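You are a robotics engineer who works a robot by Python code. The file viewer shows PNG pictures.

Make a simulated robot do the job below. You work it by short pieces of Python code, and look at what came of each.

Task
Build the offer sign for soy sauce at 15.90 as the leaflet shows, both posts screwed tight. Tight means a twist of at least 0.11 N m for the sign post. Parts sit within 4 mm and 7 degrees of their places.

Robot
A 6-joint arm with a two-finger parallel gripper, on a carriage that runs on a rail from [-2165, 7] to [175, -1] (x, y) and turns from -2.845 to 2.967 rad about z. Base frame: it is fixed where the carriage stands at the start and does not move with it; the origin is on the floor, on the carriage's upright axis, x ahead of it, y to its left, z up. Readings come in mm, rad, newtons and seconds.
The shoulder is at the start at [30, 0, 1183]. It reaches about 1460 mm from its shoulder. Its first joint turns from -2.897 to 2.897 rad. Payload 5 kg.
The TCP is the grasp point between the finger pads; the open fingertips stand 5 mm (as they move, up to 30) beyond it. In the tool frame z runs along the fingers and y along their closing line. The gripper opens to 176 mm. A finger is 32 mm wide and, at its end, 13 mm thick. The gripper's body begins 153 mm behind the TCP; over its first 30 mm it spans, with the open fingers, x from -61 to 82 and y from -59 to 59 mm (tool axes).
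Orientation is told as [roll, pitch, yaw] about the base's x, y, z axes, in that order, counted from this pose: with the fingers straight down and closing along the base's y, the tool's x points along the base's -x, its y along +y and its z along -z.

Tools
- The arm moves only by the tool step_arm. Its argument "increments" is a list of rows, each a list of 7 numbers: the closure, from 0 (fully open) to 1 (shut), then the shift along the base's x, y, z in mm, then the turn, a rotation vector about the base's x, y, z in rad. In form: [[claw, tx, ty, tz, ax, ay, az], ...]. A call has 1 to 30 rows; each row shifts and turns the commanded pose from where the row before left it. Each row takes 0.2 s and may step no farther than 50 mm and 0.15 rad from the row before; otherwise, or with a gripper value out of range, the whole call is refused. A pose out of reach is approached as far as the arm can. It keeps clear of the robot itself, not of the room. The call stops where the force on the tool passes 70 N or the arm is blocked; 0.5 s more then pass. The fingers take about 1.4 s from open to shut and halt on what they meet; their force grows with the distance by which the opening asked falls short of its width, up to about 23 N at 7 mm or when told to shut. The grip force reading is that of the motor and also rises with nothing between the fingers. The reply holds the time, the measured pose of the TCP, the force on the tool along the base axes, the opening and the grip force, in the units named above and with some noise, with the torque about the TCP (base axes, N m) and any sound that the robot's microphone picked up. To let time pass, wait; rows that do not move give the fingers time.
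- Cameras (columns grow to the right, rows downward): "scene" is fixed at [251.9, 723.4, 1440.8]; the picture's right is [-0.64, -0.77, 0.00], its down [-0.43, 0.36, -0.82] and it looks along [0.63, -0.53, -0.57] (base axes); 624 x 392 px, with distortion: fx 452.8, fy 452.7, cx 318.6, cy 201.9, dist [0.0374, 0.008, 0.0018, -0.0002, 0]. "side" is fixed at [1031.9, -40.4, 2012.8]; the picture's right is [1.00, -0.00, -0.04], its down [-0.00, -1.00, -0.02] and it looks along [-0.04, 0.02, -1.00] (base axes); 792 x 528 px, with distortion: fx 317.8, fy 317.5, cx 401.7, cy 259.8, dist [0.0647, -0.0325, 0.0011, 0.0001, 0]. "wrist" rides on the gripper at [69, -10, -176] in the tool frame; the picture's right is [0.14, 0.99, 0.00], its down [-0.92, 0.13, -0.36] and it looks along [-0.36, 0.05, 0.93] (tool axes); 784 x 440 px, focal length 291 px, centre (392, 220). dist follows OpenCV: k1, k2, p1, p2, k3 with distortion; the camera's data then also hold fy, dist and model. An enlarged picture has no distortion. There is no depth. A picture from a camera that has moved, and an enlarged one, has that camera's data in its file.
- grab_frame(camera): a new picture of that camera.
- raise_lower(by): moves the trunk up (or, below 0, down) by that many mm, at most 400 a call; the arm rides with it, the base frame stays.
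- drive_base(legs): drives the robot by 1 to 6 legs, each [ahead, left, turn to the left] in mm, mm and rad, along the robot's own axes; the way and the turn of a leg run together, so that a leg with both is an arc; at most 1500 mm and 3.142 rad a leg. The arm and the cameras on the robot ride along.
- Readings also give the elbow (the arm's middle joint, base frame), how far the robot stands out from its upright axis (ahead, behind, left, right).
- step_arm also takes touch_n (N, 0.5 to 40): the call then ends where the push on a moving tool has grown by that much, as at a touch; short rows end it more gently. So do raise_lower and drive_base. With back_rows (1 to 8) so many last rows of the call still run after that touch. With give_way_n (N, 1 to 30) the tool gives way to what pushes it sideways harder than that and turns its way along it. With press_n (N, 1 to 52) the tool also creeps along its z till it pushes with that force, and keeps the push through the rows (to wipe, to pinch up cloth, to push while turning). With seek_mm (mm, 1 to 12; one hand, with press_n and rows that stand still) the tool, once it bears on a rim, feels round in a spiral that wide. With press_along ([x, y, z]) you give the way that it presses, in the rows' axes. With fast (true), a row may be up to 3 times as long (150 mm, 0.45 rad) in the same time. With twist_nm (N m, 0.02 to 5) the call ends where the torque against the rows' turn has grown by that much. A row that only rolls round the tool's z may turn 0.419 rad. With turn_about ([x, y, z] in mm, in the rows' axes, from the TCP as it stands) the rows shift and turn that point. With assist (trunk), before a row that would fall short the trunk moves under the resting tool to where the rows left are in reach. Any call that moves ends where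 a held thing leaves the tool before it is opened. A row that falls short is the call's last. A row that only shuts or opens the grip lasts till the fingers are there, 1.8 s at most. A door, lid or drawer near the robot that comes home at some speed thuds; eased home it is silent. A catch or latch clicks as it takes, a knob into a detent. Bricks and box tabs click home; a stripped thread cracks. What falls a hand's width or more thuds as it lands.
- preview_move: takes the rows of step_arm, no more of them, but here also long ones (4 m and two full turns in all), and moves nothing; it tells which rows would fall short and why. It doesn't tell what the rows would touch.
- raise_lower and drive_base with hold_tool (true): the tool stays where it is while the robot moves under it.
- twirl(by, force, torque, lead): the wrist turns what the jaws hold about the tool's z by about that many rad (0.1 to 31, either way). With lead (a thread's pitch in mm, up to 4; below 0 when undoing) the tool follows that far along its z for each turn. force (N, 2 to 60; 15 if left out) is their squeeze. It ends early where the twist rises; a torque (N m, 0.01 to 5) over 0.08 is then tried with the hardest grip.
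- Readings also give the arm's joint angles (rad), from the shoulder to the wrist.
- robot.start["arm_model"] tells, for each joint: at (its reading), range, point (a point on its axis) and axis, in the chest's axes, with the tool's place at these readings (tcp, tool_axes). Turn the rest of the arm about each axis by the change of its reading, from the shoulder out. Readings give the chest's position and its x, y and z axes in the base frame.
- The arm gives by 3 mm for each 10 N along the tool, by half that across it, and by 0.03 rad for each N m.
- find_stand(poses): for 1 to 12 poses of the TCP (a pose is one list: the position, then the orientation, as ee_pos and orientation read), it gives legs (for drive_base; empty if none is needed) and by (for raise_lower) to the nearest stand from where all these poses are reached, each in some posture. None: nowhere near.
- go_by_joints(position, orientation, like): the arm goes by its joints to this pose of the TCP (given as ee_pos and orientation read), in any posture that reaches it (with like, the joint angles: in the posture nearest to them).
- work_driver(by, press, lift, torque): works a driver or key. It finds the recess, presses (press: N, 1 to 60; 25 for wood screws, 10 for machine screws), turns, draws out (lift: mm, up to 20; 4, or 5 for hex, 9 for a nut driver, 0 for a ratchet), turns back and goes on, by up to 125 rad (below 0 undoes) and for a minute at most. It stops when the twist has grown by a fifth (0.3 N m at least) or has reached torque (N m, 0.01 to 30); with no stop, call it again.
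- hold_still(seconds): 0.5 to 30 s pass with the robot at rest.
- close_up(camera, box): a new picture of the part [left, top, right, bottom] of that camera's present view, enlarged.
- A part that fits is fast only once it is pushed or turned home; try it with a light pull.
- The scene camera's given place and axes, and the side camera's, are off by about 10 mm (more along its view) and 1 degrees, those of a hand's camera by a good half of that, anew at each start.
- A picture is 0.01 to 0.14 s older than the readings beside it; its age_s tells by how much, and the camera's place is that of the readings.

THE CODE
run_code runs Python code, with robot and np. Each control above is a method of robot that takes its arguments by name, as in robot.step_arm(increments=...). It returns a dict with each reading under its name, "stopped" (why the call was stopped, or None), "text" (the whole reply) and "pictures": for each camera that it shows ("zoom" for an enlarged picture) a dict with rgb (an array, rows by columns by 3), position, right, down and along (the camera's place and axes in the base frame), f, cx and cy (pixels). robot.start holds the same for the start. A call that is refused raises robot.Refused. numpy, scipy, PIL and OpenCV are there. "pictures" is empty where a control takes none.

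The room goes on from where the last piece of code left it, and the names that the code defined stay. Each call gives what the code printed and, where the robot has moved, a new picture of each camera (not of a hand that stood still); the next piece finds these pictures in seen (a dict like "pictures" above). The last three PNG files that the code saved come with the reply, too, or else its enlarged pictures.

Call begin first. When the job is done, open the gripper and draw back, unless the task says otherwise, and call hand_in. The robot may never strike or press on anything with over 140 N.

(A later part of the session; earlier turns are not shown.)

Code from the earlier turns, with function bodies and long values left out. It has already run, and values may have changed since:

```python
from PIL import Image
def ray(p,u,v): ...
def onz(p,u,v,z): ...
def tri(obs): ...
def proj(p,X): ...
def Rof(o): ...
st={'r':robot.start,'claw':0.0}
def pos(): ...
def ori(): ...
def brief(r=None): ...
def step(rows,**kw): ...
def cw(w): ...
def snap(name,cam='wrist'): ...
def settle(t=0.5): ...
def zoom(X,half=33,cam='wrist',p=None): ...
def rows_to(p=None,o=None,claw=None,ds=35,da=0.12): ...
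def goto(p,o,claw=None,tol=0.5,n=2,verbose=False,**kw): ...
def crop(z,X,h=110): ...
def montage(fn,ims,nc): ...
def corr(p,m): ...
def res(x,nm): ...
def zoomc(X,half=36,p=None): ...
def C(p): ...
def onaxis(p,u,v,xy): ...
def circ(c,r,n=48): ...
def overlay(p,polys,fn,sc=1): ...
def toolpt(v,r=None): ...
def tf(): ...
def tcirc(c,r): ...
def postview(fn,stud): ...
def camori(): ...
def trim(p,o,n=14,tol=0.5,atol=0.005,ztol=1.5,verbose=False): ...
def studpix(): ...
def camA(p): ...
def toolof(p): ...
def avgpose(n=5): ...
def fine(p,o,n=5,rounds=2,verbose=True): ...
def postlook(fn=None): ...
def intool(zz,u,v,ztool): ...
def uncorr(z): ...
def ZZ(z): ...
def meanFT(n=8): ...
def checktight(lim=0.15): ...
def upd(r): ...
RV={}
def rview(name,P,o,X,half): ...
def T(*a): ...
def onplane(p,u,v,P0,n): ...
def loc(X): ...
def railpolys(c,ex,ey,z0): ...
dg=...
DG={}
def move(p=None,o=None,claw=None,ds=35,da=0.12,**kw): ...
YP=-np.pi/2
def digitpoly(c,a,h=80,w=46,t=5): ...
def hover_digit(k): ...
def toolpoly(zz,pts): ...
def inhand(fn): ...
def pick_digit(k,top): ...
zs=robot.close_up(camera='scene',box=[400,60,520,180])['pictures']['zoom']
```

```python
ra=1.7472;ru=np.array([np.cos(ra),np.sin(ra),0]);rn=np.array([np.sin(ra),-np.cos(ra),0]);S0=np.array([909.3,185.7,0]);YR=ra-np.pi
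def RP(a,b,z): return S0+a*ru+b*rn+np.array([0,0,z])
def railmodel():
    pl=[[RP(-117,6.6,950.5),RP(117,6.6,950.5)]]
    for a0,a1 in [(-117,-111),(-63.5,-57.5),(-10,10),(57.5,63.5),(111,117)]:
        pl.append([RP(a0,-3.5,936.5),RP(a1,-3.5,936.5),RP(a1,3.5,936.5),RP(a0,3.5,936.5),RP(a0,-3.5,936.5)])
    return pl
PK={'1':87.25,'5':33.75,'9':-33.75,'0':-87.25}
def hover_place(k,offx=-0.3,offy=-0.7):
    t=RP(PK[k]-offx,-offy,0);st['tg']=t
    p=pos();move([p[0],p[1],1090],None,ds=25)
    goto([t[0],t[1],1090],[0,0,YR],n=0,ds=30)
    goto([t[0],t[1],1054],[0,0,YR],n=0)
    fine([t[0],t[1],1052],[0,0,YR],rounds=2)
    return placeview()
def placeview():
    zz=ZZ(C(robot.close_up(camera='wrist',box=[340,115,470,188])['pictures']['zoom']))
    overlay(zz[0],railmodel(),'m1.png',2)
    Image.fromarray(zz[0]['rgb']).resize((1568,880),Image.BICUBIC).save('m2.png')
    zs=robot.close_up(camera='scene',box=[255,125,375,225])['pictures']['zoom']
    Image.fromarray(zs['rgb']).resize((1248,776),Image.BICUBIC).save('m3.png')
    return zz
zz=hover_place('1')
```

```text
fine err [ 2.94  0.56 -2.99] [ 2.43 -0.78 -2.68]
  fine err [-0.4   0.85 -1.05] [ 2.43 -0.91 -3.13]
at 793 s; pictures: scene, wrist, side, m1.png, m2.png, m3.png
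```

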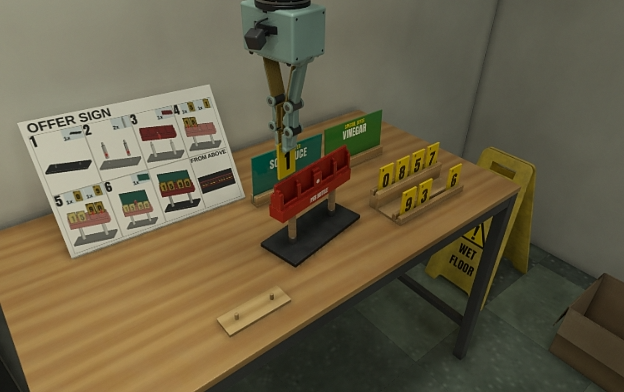

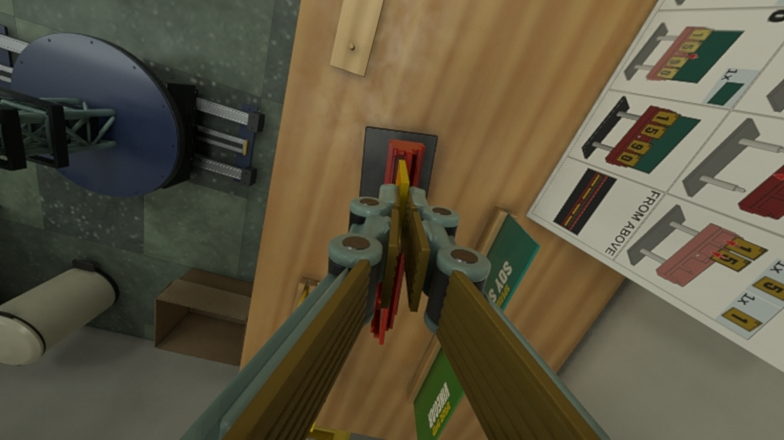

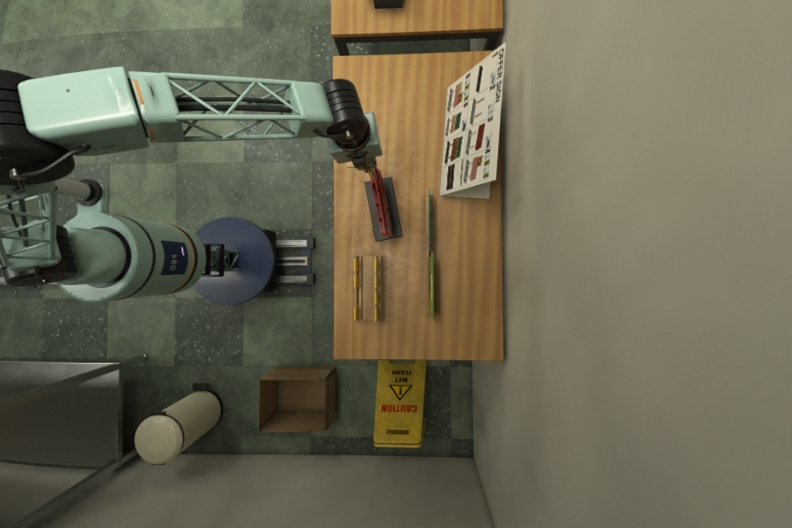

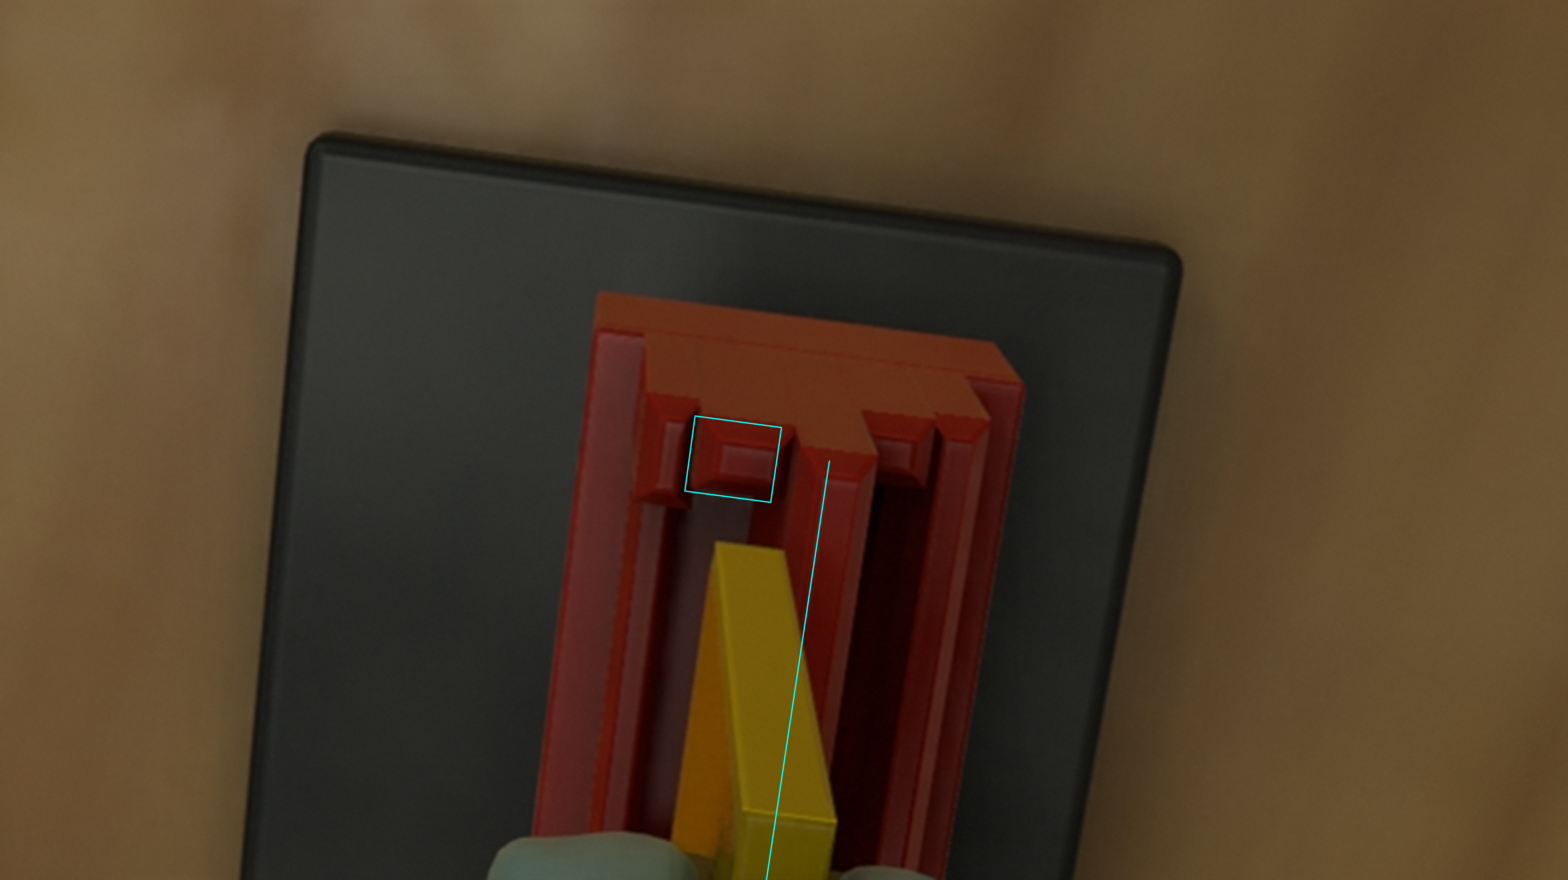

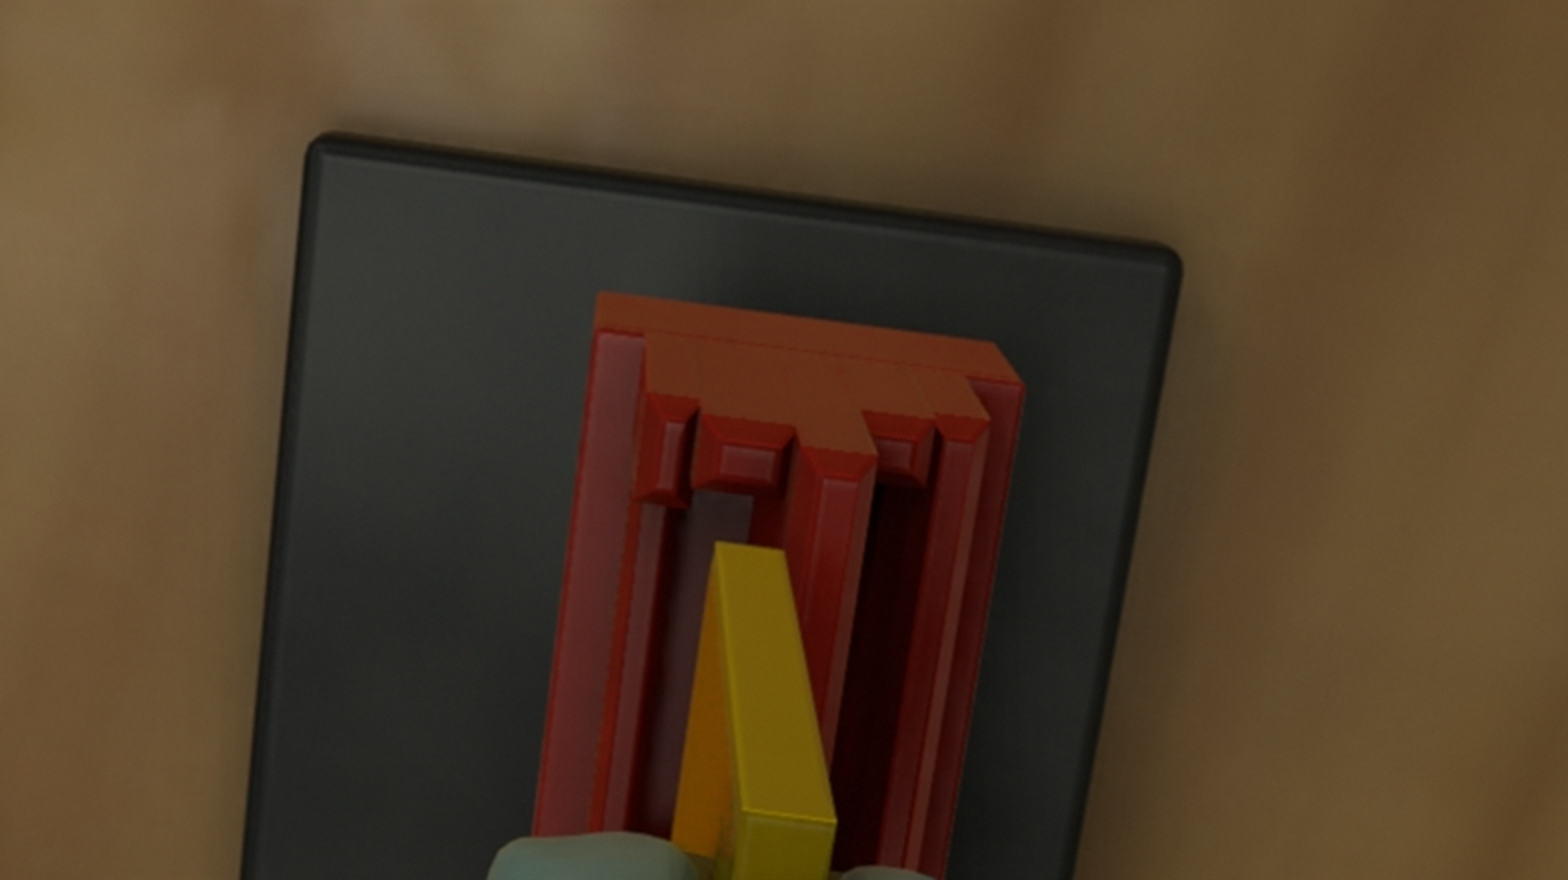

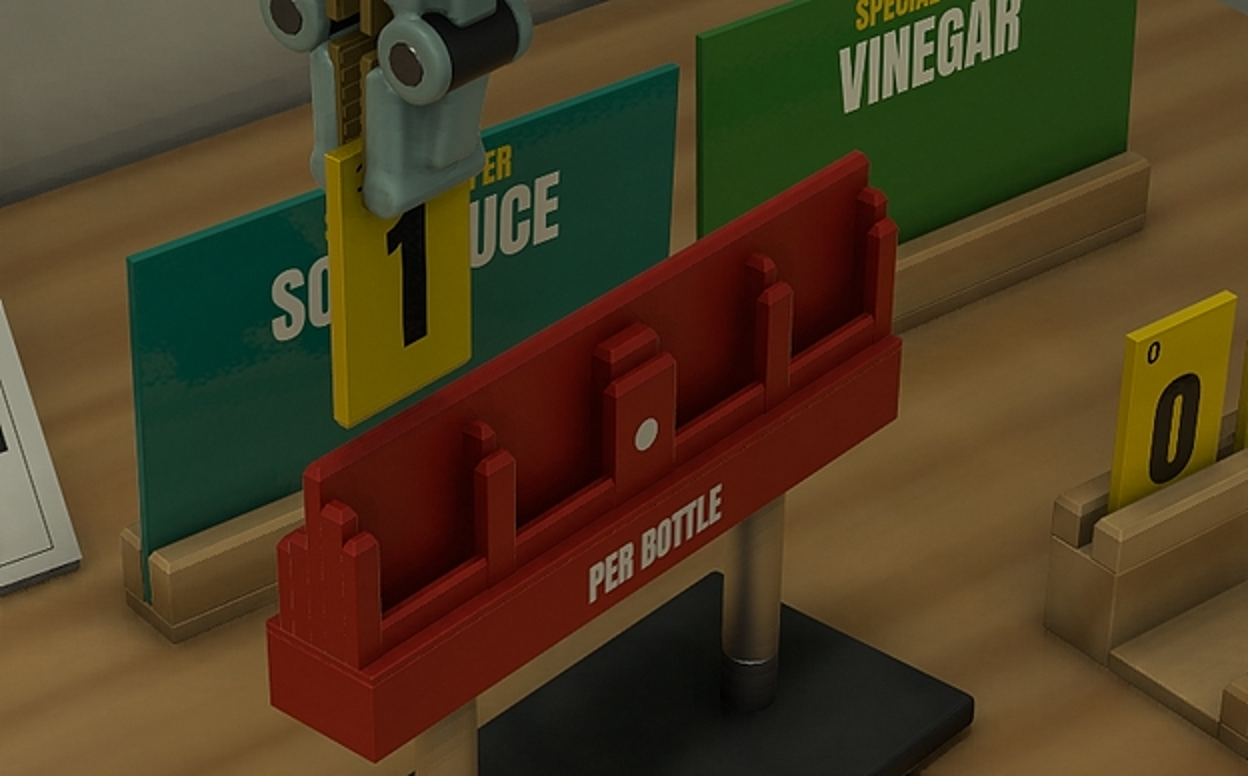

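```python
def rel(zz,div,dig,zdig=94):
    zt=zz[2][2]
    a=intool(zz,div[0]/2-.25,div[1]/2-.25,zt-936.5);b=intool(zz,dig[0]/2-.25,dig[1]/2-.25,zdig)
    print('divider',a,'digit',b,'gap',a[0]-b[0],'dy',a[1]-b[1]);return a[0]-b[0]-0.8,a[1]-b[1]
dx,dy=rel(zz,(737,491),(750,546))
def insert(dx,dy):
    d=dx*ru+dy*rn;print('shift',d)
    assert np.linalg.norm(d)<3
    step([[1,*d,0,0,0]]);settle()
    r=step([[1,0,0,-2,0,0,0]]*18,touch_n=3.5);brief()
    if not r['stopped']:
        r=step([[1,0,0,-2,0,0,0]]*18,touch_n=3.5);brief()
    settle()
    zs=robot.close_up(camera='scene',box=[255,125,375,225])['pictures']['zoom']
    Image.fromarray(zs['rgb']).resize((1248,776),Image.BICUBIC).save('m3.png')
    return inhand('m1.png')
zz=insert(dx*0.8,dy*0.8)
```

```text
divider [ 22.59  -0.74 115.28] digit [22.21 -0.23 94.  ] gap 0.37282504479972545 dy -0.5075767689042703
shift [-0.34 -0.41 -0.  ]
t 798.2 pos [895.6, 272.6, 1015.9] ori [0.003, 0.001, -1.4] F [-0.6, -1.0, -0.4] T [-0.09, -0.03, 0.03] w 4.8 gf 19.5 stop None
t 802.6 pos [894.1, 271.8, 981.1] ori [0.006, 0.002, -1.401] F [0.0, 0.8, 0.5] T [0.03, 0.0, 0.02] w 4.8 gf 20.4 stop stopped in row 18: the force on the tool changed by as much as was asked; the commanded pose now lies on the row's line, as far along as the tool got
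at 803 s; pictures: scene, wrist, side, m3.png, m1.png
```

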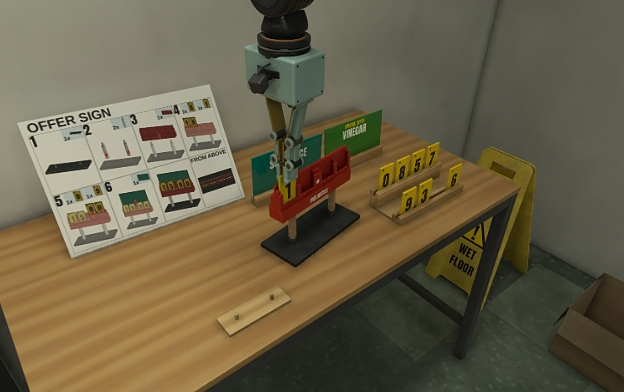

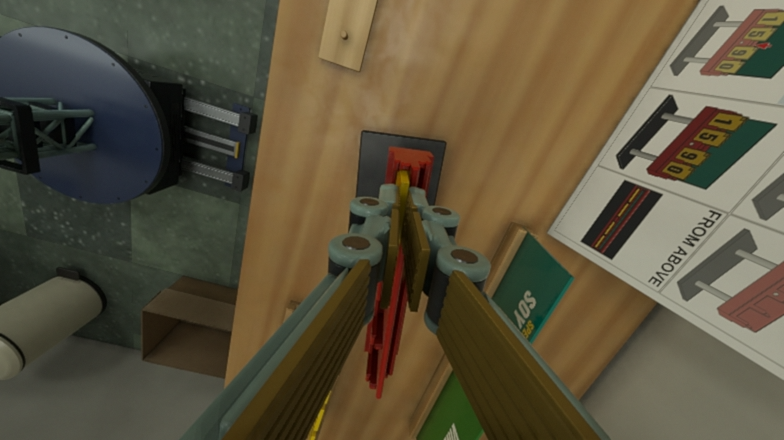

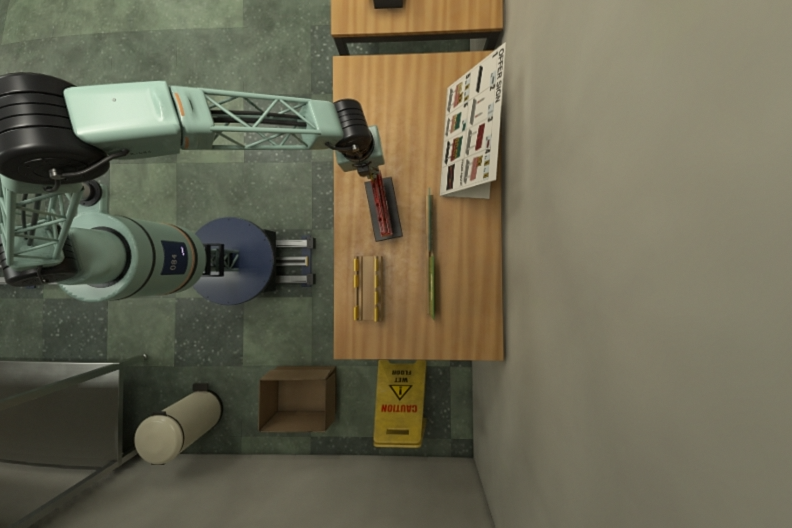

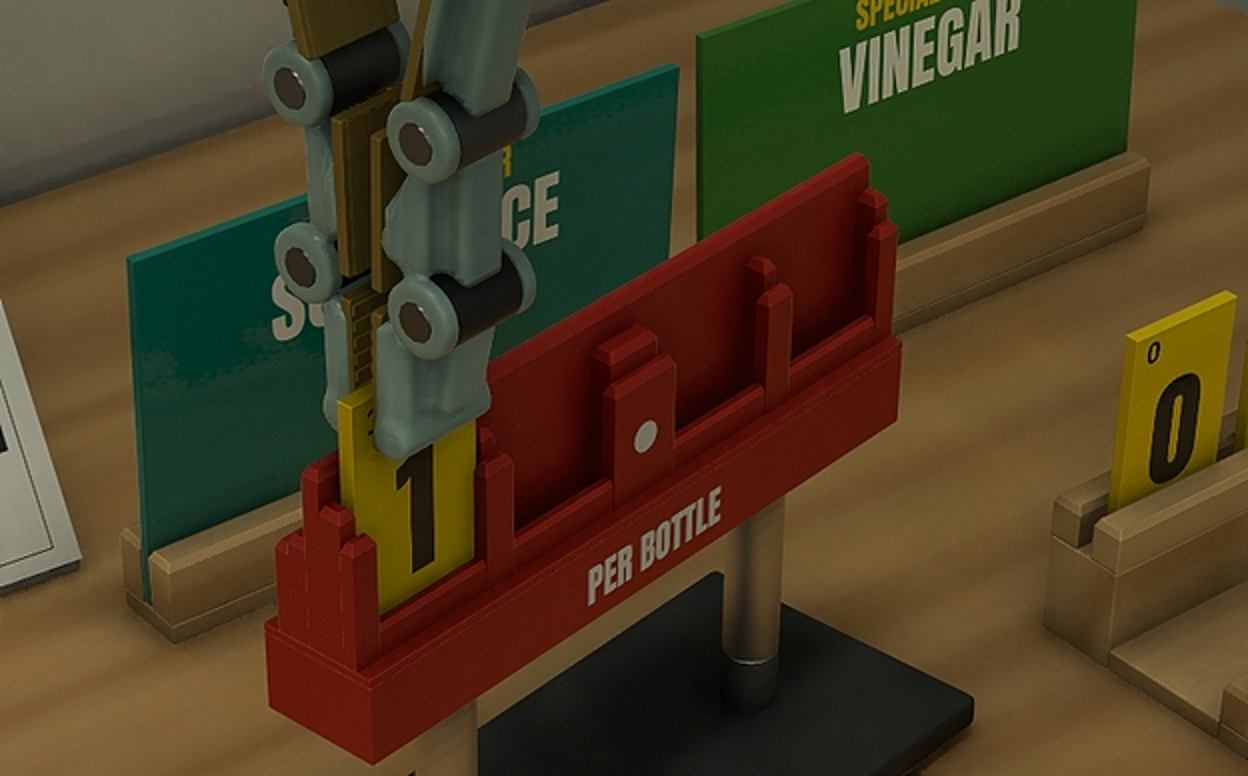

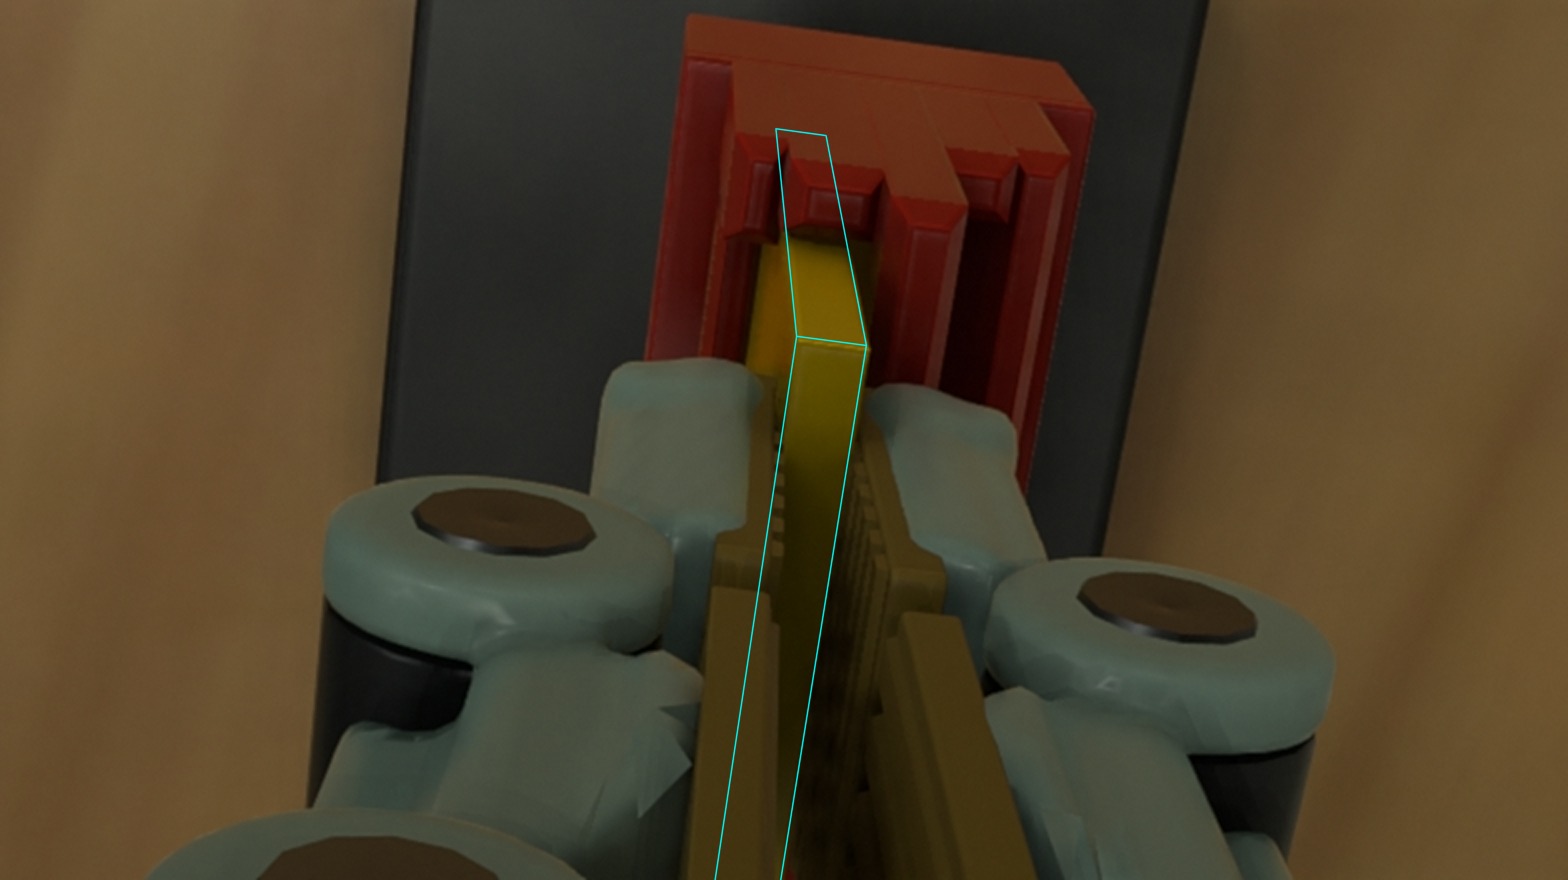

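```python
def release():
    step([[1,0,0,1.0,0,0,0]]);step([[cw(22),0,0,0,0,0,0]]);settle();brief()
    p=pos();move([p[0],p[1],1050],None,ds=12);settle()
    zs=robot.close_up(camera='scene',box=[255,125,375,225])['pictures']['zoom']
    Image.fromarray(zs['rgb']).save('m3.png')
release()
zh=hover_digit('5')
```

```text
t 804.4 pos [894.1, 271.8, 981.1] ori [0.004, 0.002, -1.401] F [0.3, 0.2, 0.2] T [0.01, 0.03, 0.01] w 21.9 gf 0.1 stop None
  fine err [-2.17  0.83 -0.44] [-4.99 -1.18  2.43]
at 818 s; pictures: scene, wrist, side, m3.png, m1.png
```

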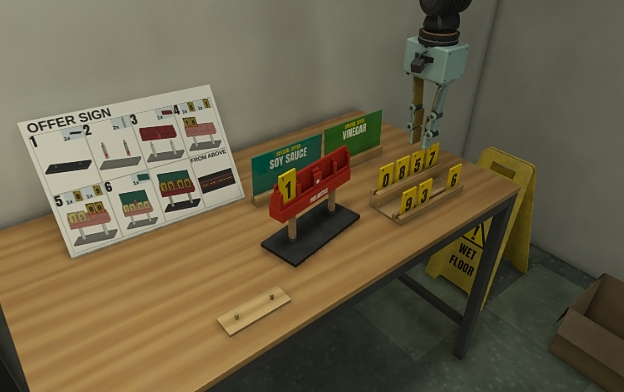

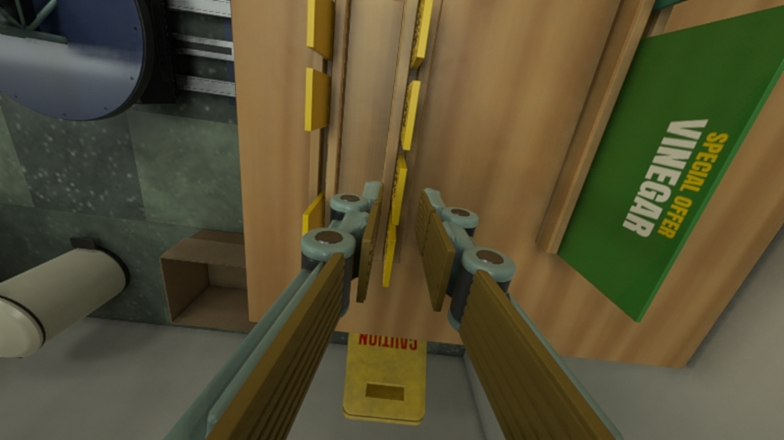

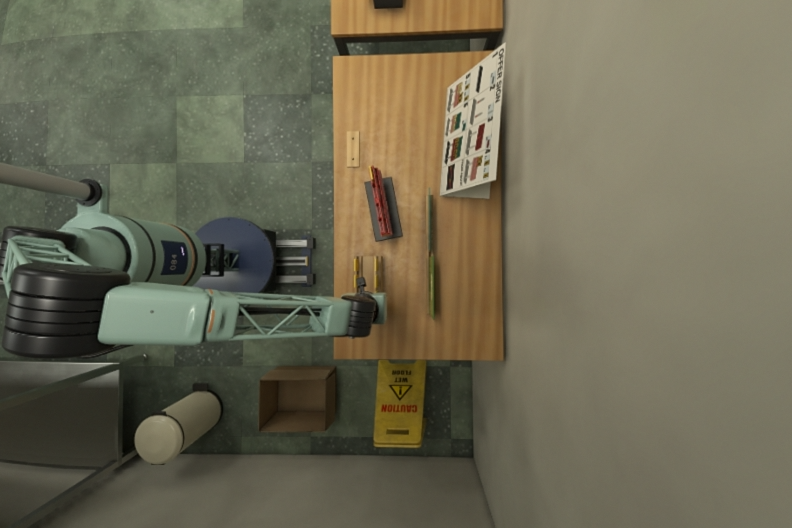

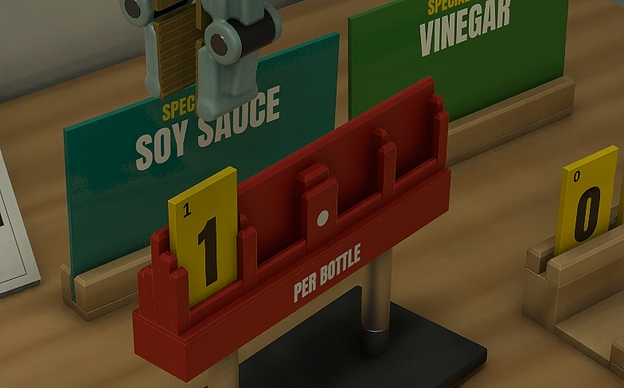

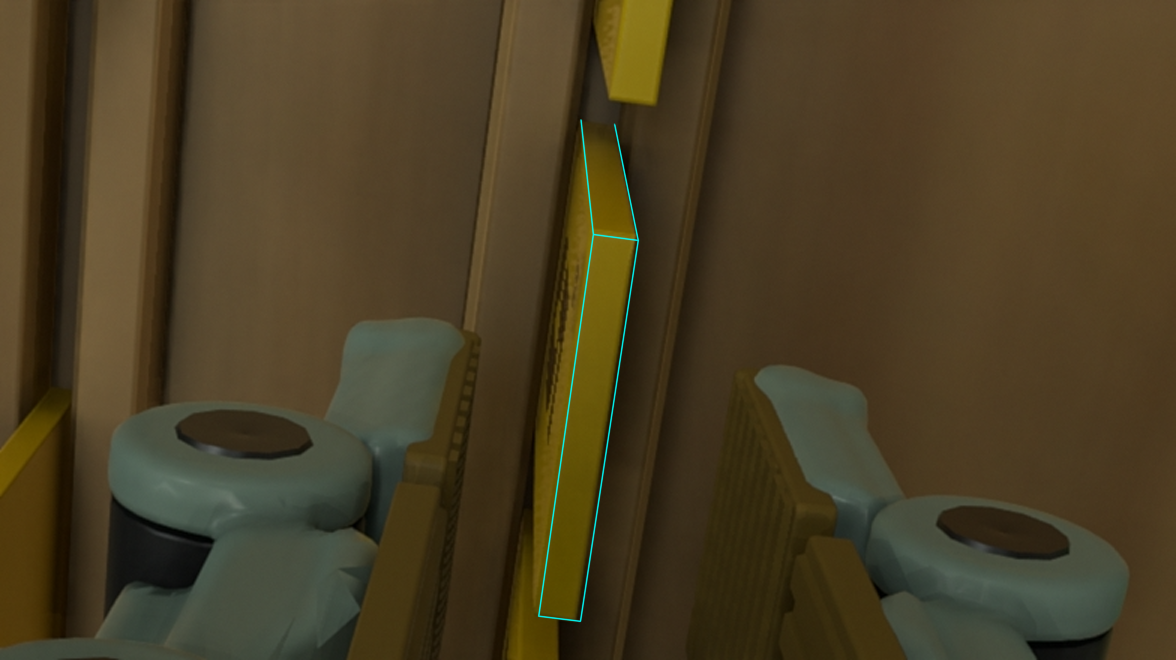

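```python
pick_digit('5',876.3)
zi=inhand('m0.png')
zz=hover_place('5')
im=Image.open('m0.png').crop((500,50,1100,500));im.save('m2.png')
```

```text
fine err [ 1.53  0.05 -0.23] [6.62 0.26 2.67]
t 826.8 pos [894.7, -152.9, 889.7] ori [-0.002, 0.005, -1.572] F [0.1, -0.1, -0.7] T [-0.02, -0.02, -0.02] w 4.8 gf 20.0 stop None
t 828.8 pos [895.0, -153.9, 922.3] ori [-0.002, 0.005, -1.572] F [-0.1, -0.3, 0.4] T [0.01, -0.02, 0.01] w 4.8 gf 19.8 stop None
t 830.6 pos [895.2, -155.1, 999.2] ori [-0.001, 0.005, -1.572] F [-0.2, 0.0, 0.1] T [-0.01, 0.02, 0.01] w 4.8 gf 20.3 stop None
  fine err [-1.25  2.38 -0.56] [0.33 0.72 0.19]
  fine err [ 0.51 -0.14 -0.57] [ 0.64 -0.54  0.06]
at 847 s; pictures: scene, wrist, side, m1.png, m3.png, m2.png
```

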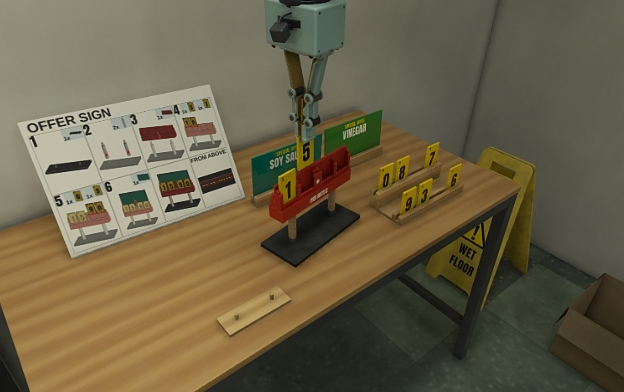

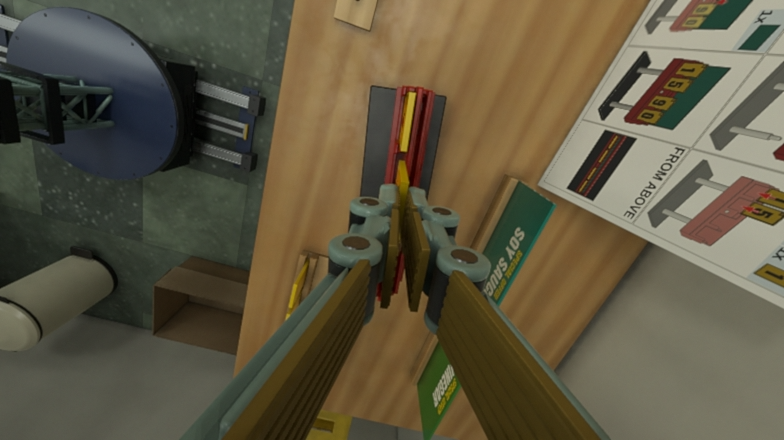

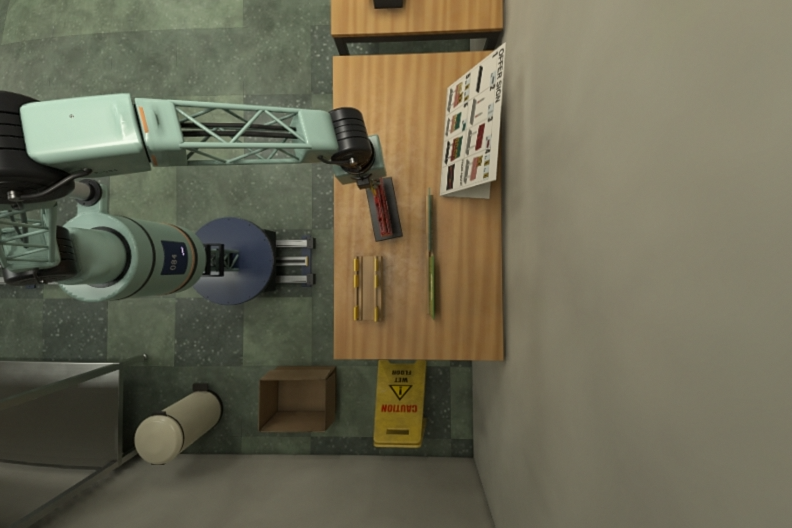

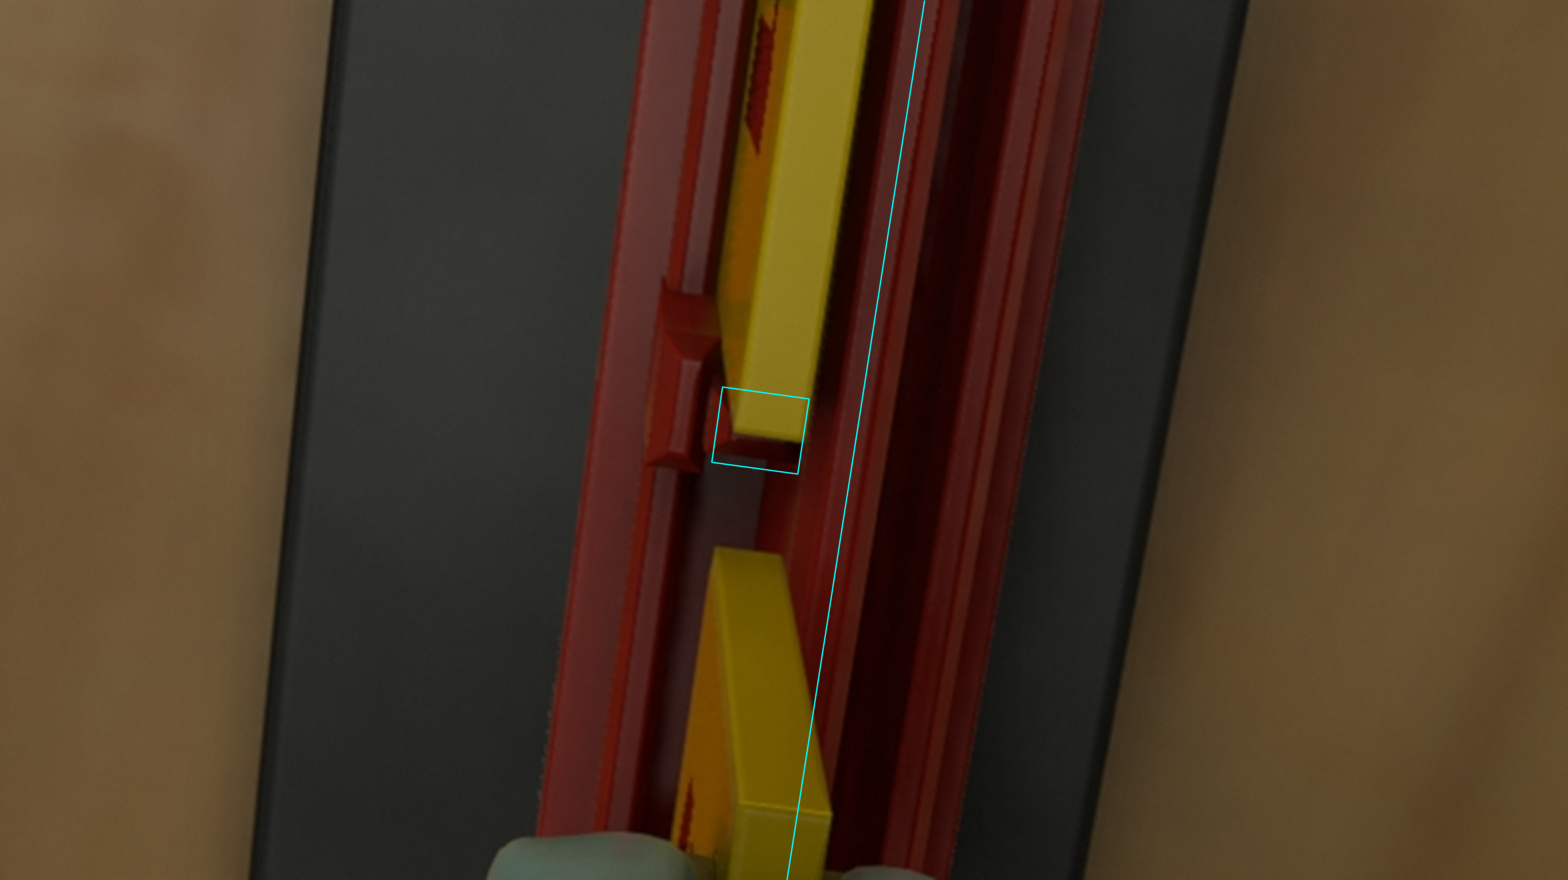

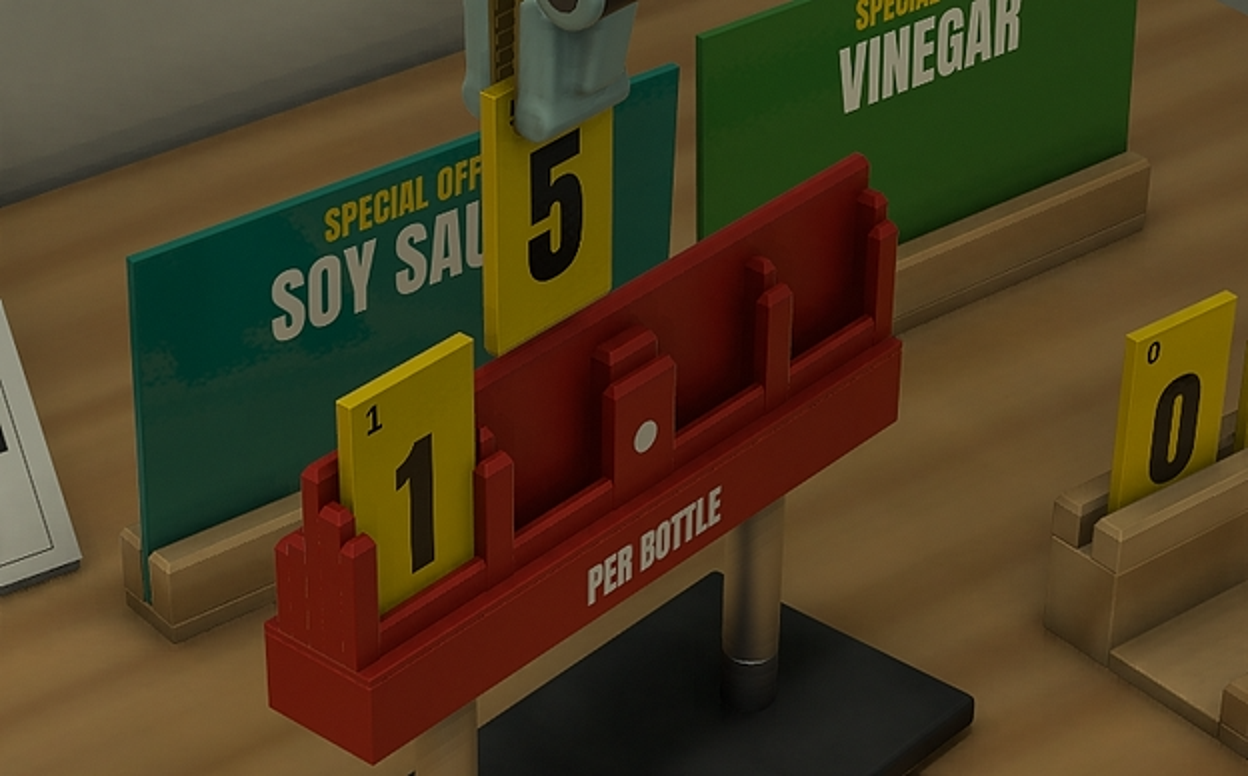

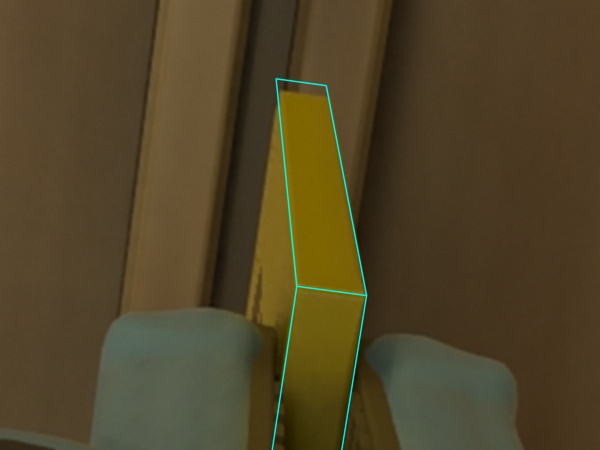

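```python
dx,dy=rel(zz,(752,460),(749,551),91)
zz=insert(dx*0.7,dy*0.7)
```

```text
divider [ 25.1    0.11 115.7 ] digit [22.36 -0.42 91.  ] gap 2.741060327258637 dy 0.5375603077493931
shift [0.13 1.4  0.  ]
t 852.3 pos [904.2, 220.1, 1014.9] ori [-0.001, -0.002, -1.395] F [1.0, 1.1, 0.0] T [0.04, 0.0, -0.01] w 4.8 gf 20.5 stop None
t 856.4 pos [903.9, 221.2, 984.9] ori [-0.001, -0.002, -1.395] F [0.6, -0.5, -0.1] T [0.01, 0.0, -0.01] w 4.8 gf 19.0 stop stopped in row 18: the force on the tool changed by as much as was asked; the commanded pose now lies on the row's line, as far along as the tool got
at 857 s; pictures: scene, wrist, side, m3.png, m1.png
```

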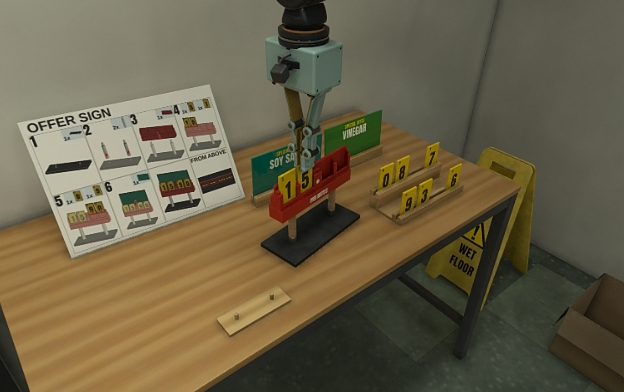

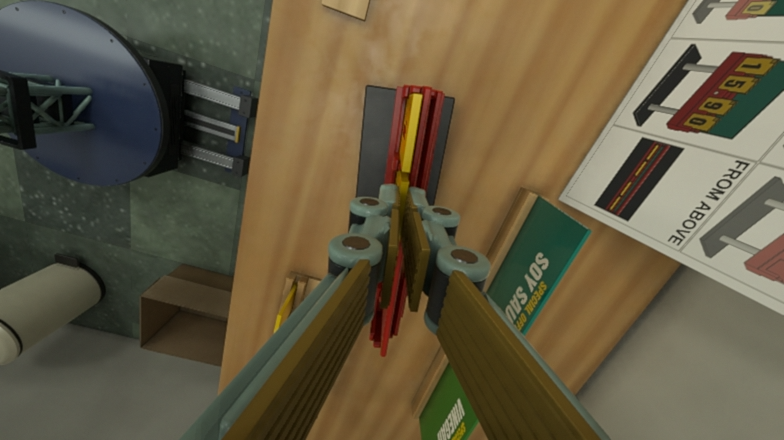

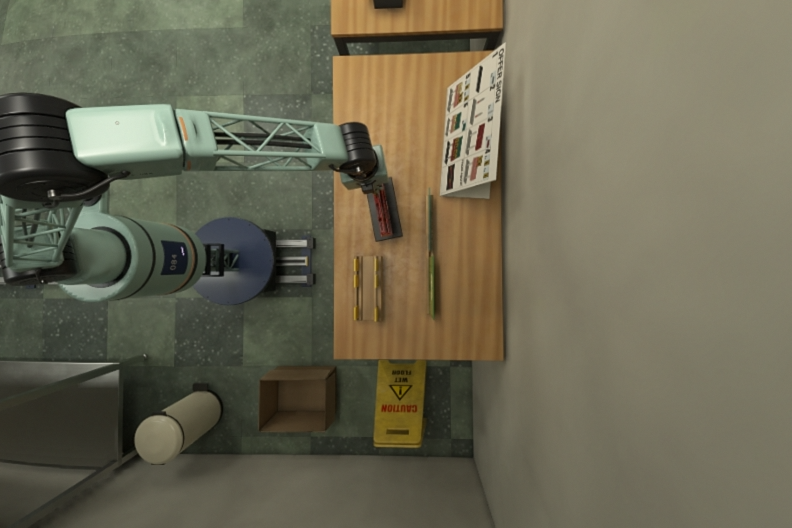

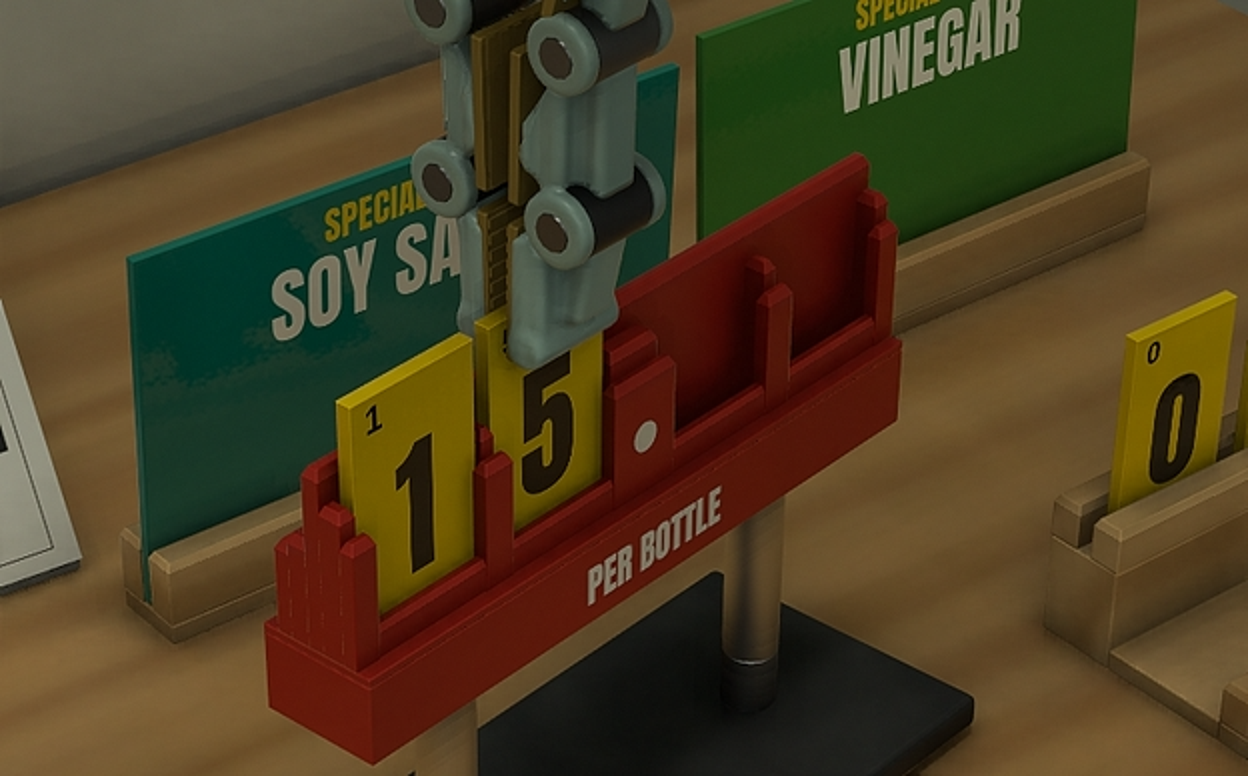

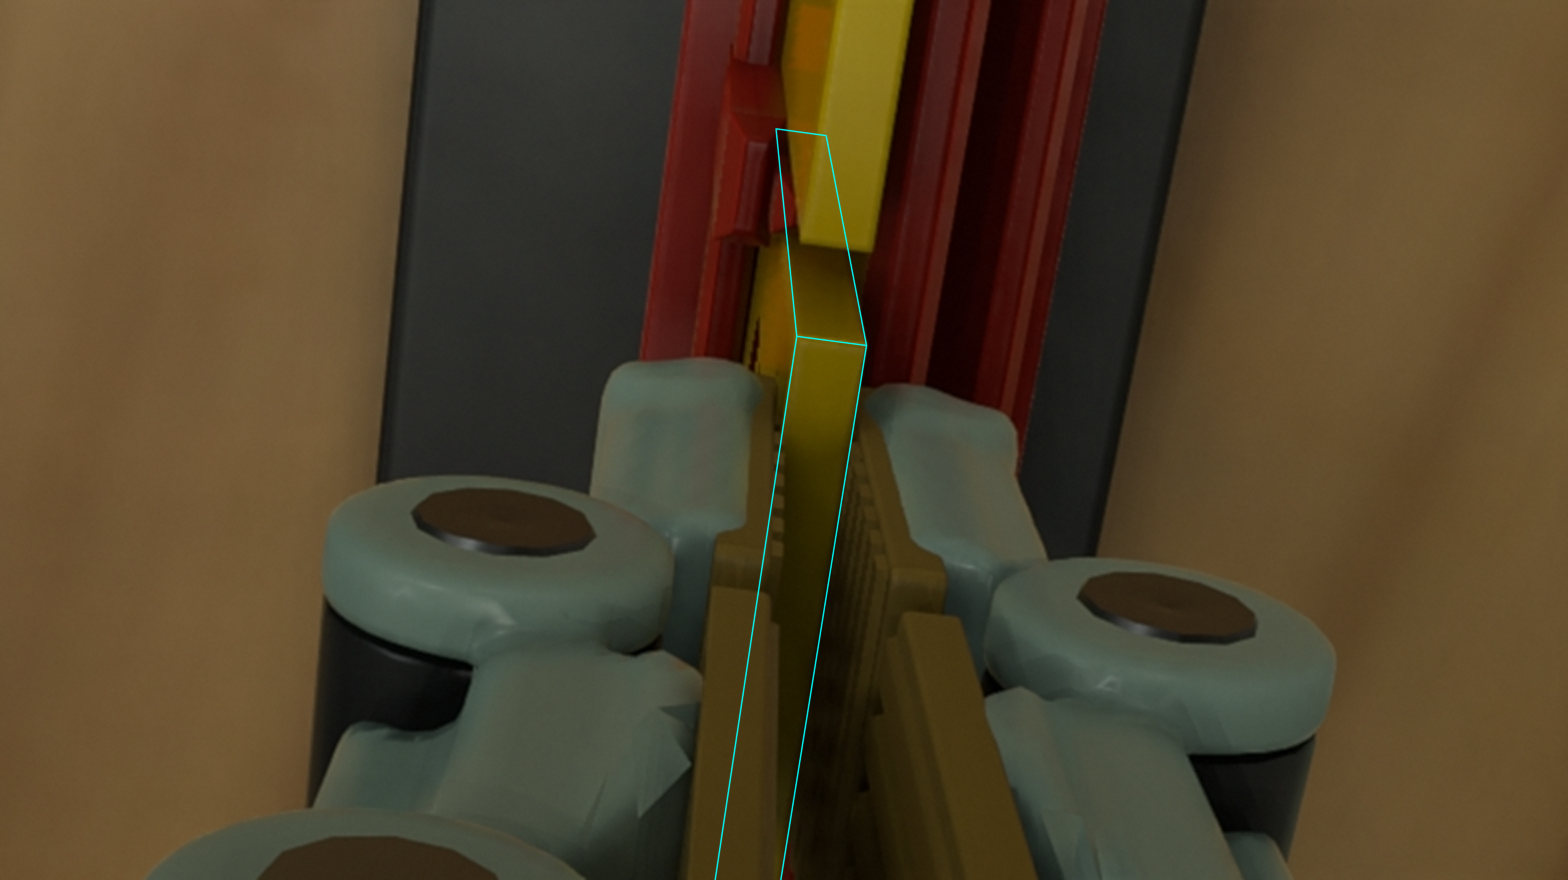

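```python
release()
zh=hover_digit('9')
```

```text
t 858.5 pos [904.2, 222.3, 986.1] ori [-0.001, -0.002, -1.395] F [-0.8, 0.5, -1.0] T [0.02, -0.01, 0.0] w 22.0 gf 0.0 stop None
  fine err [-1.61  1.21 -1.7 ] [ 4.77 -2.02 -2.43]
at 871 s; pictures: scene, wrist, side, m3.png, m1.png
```

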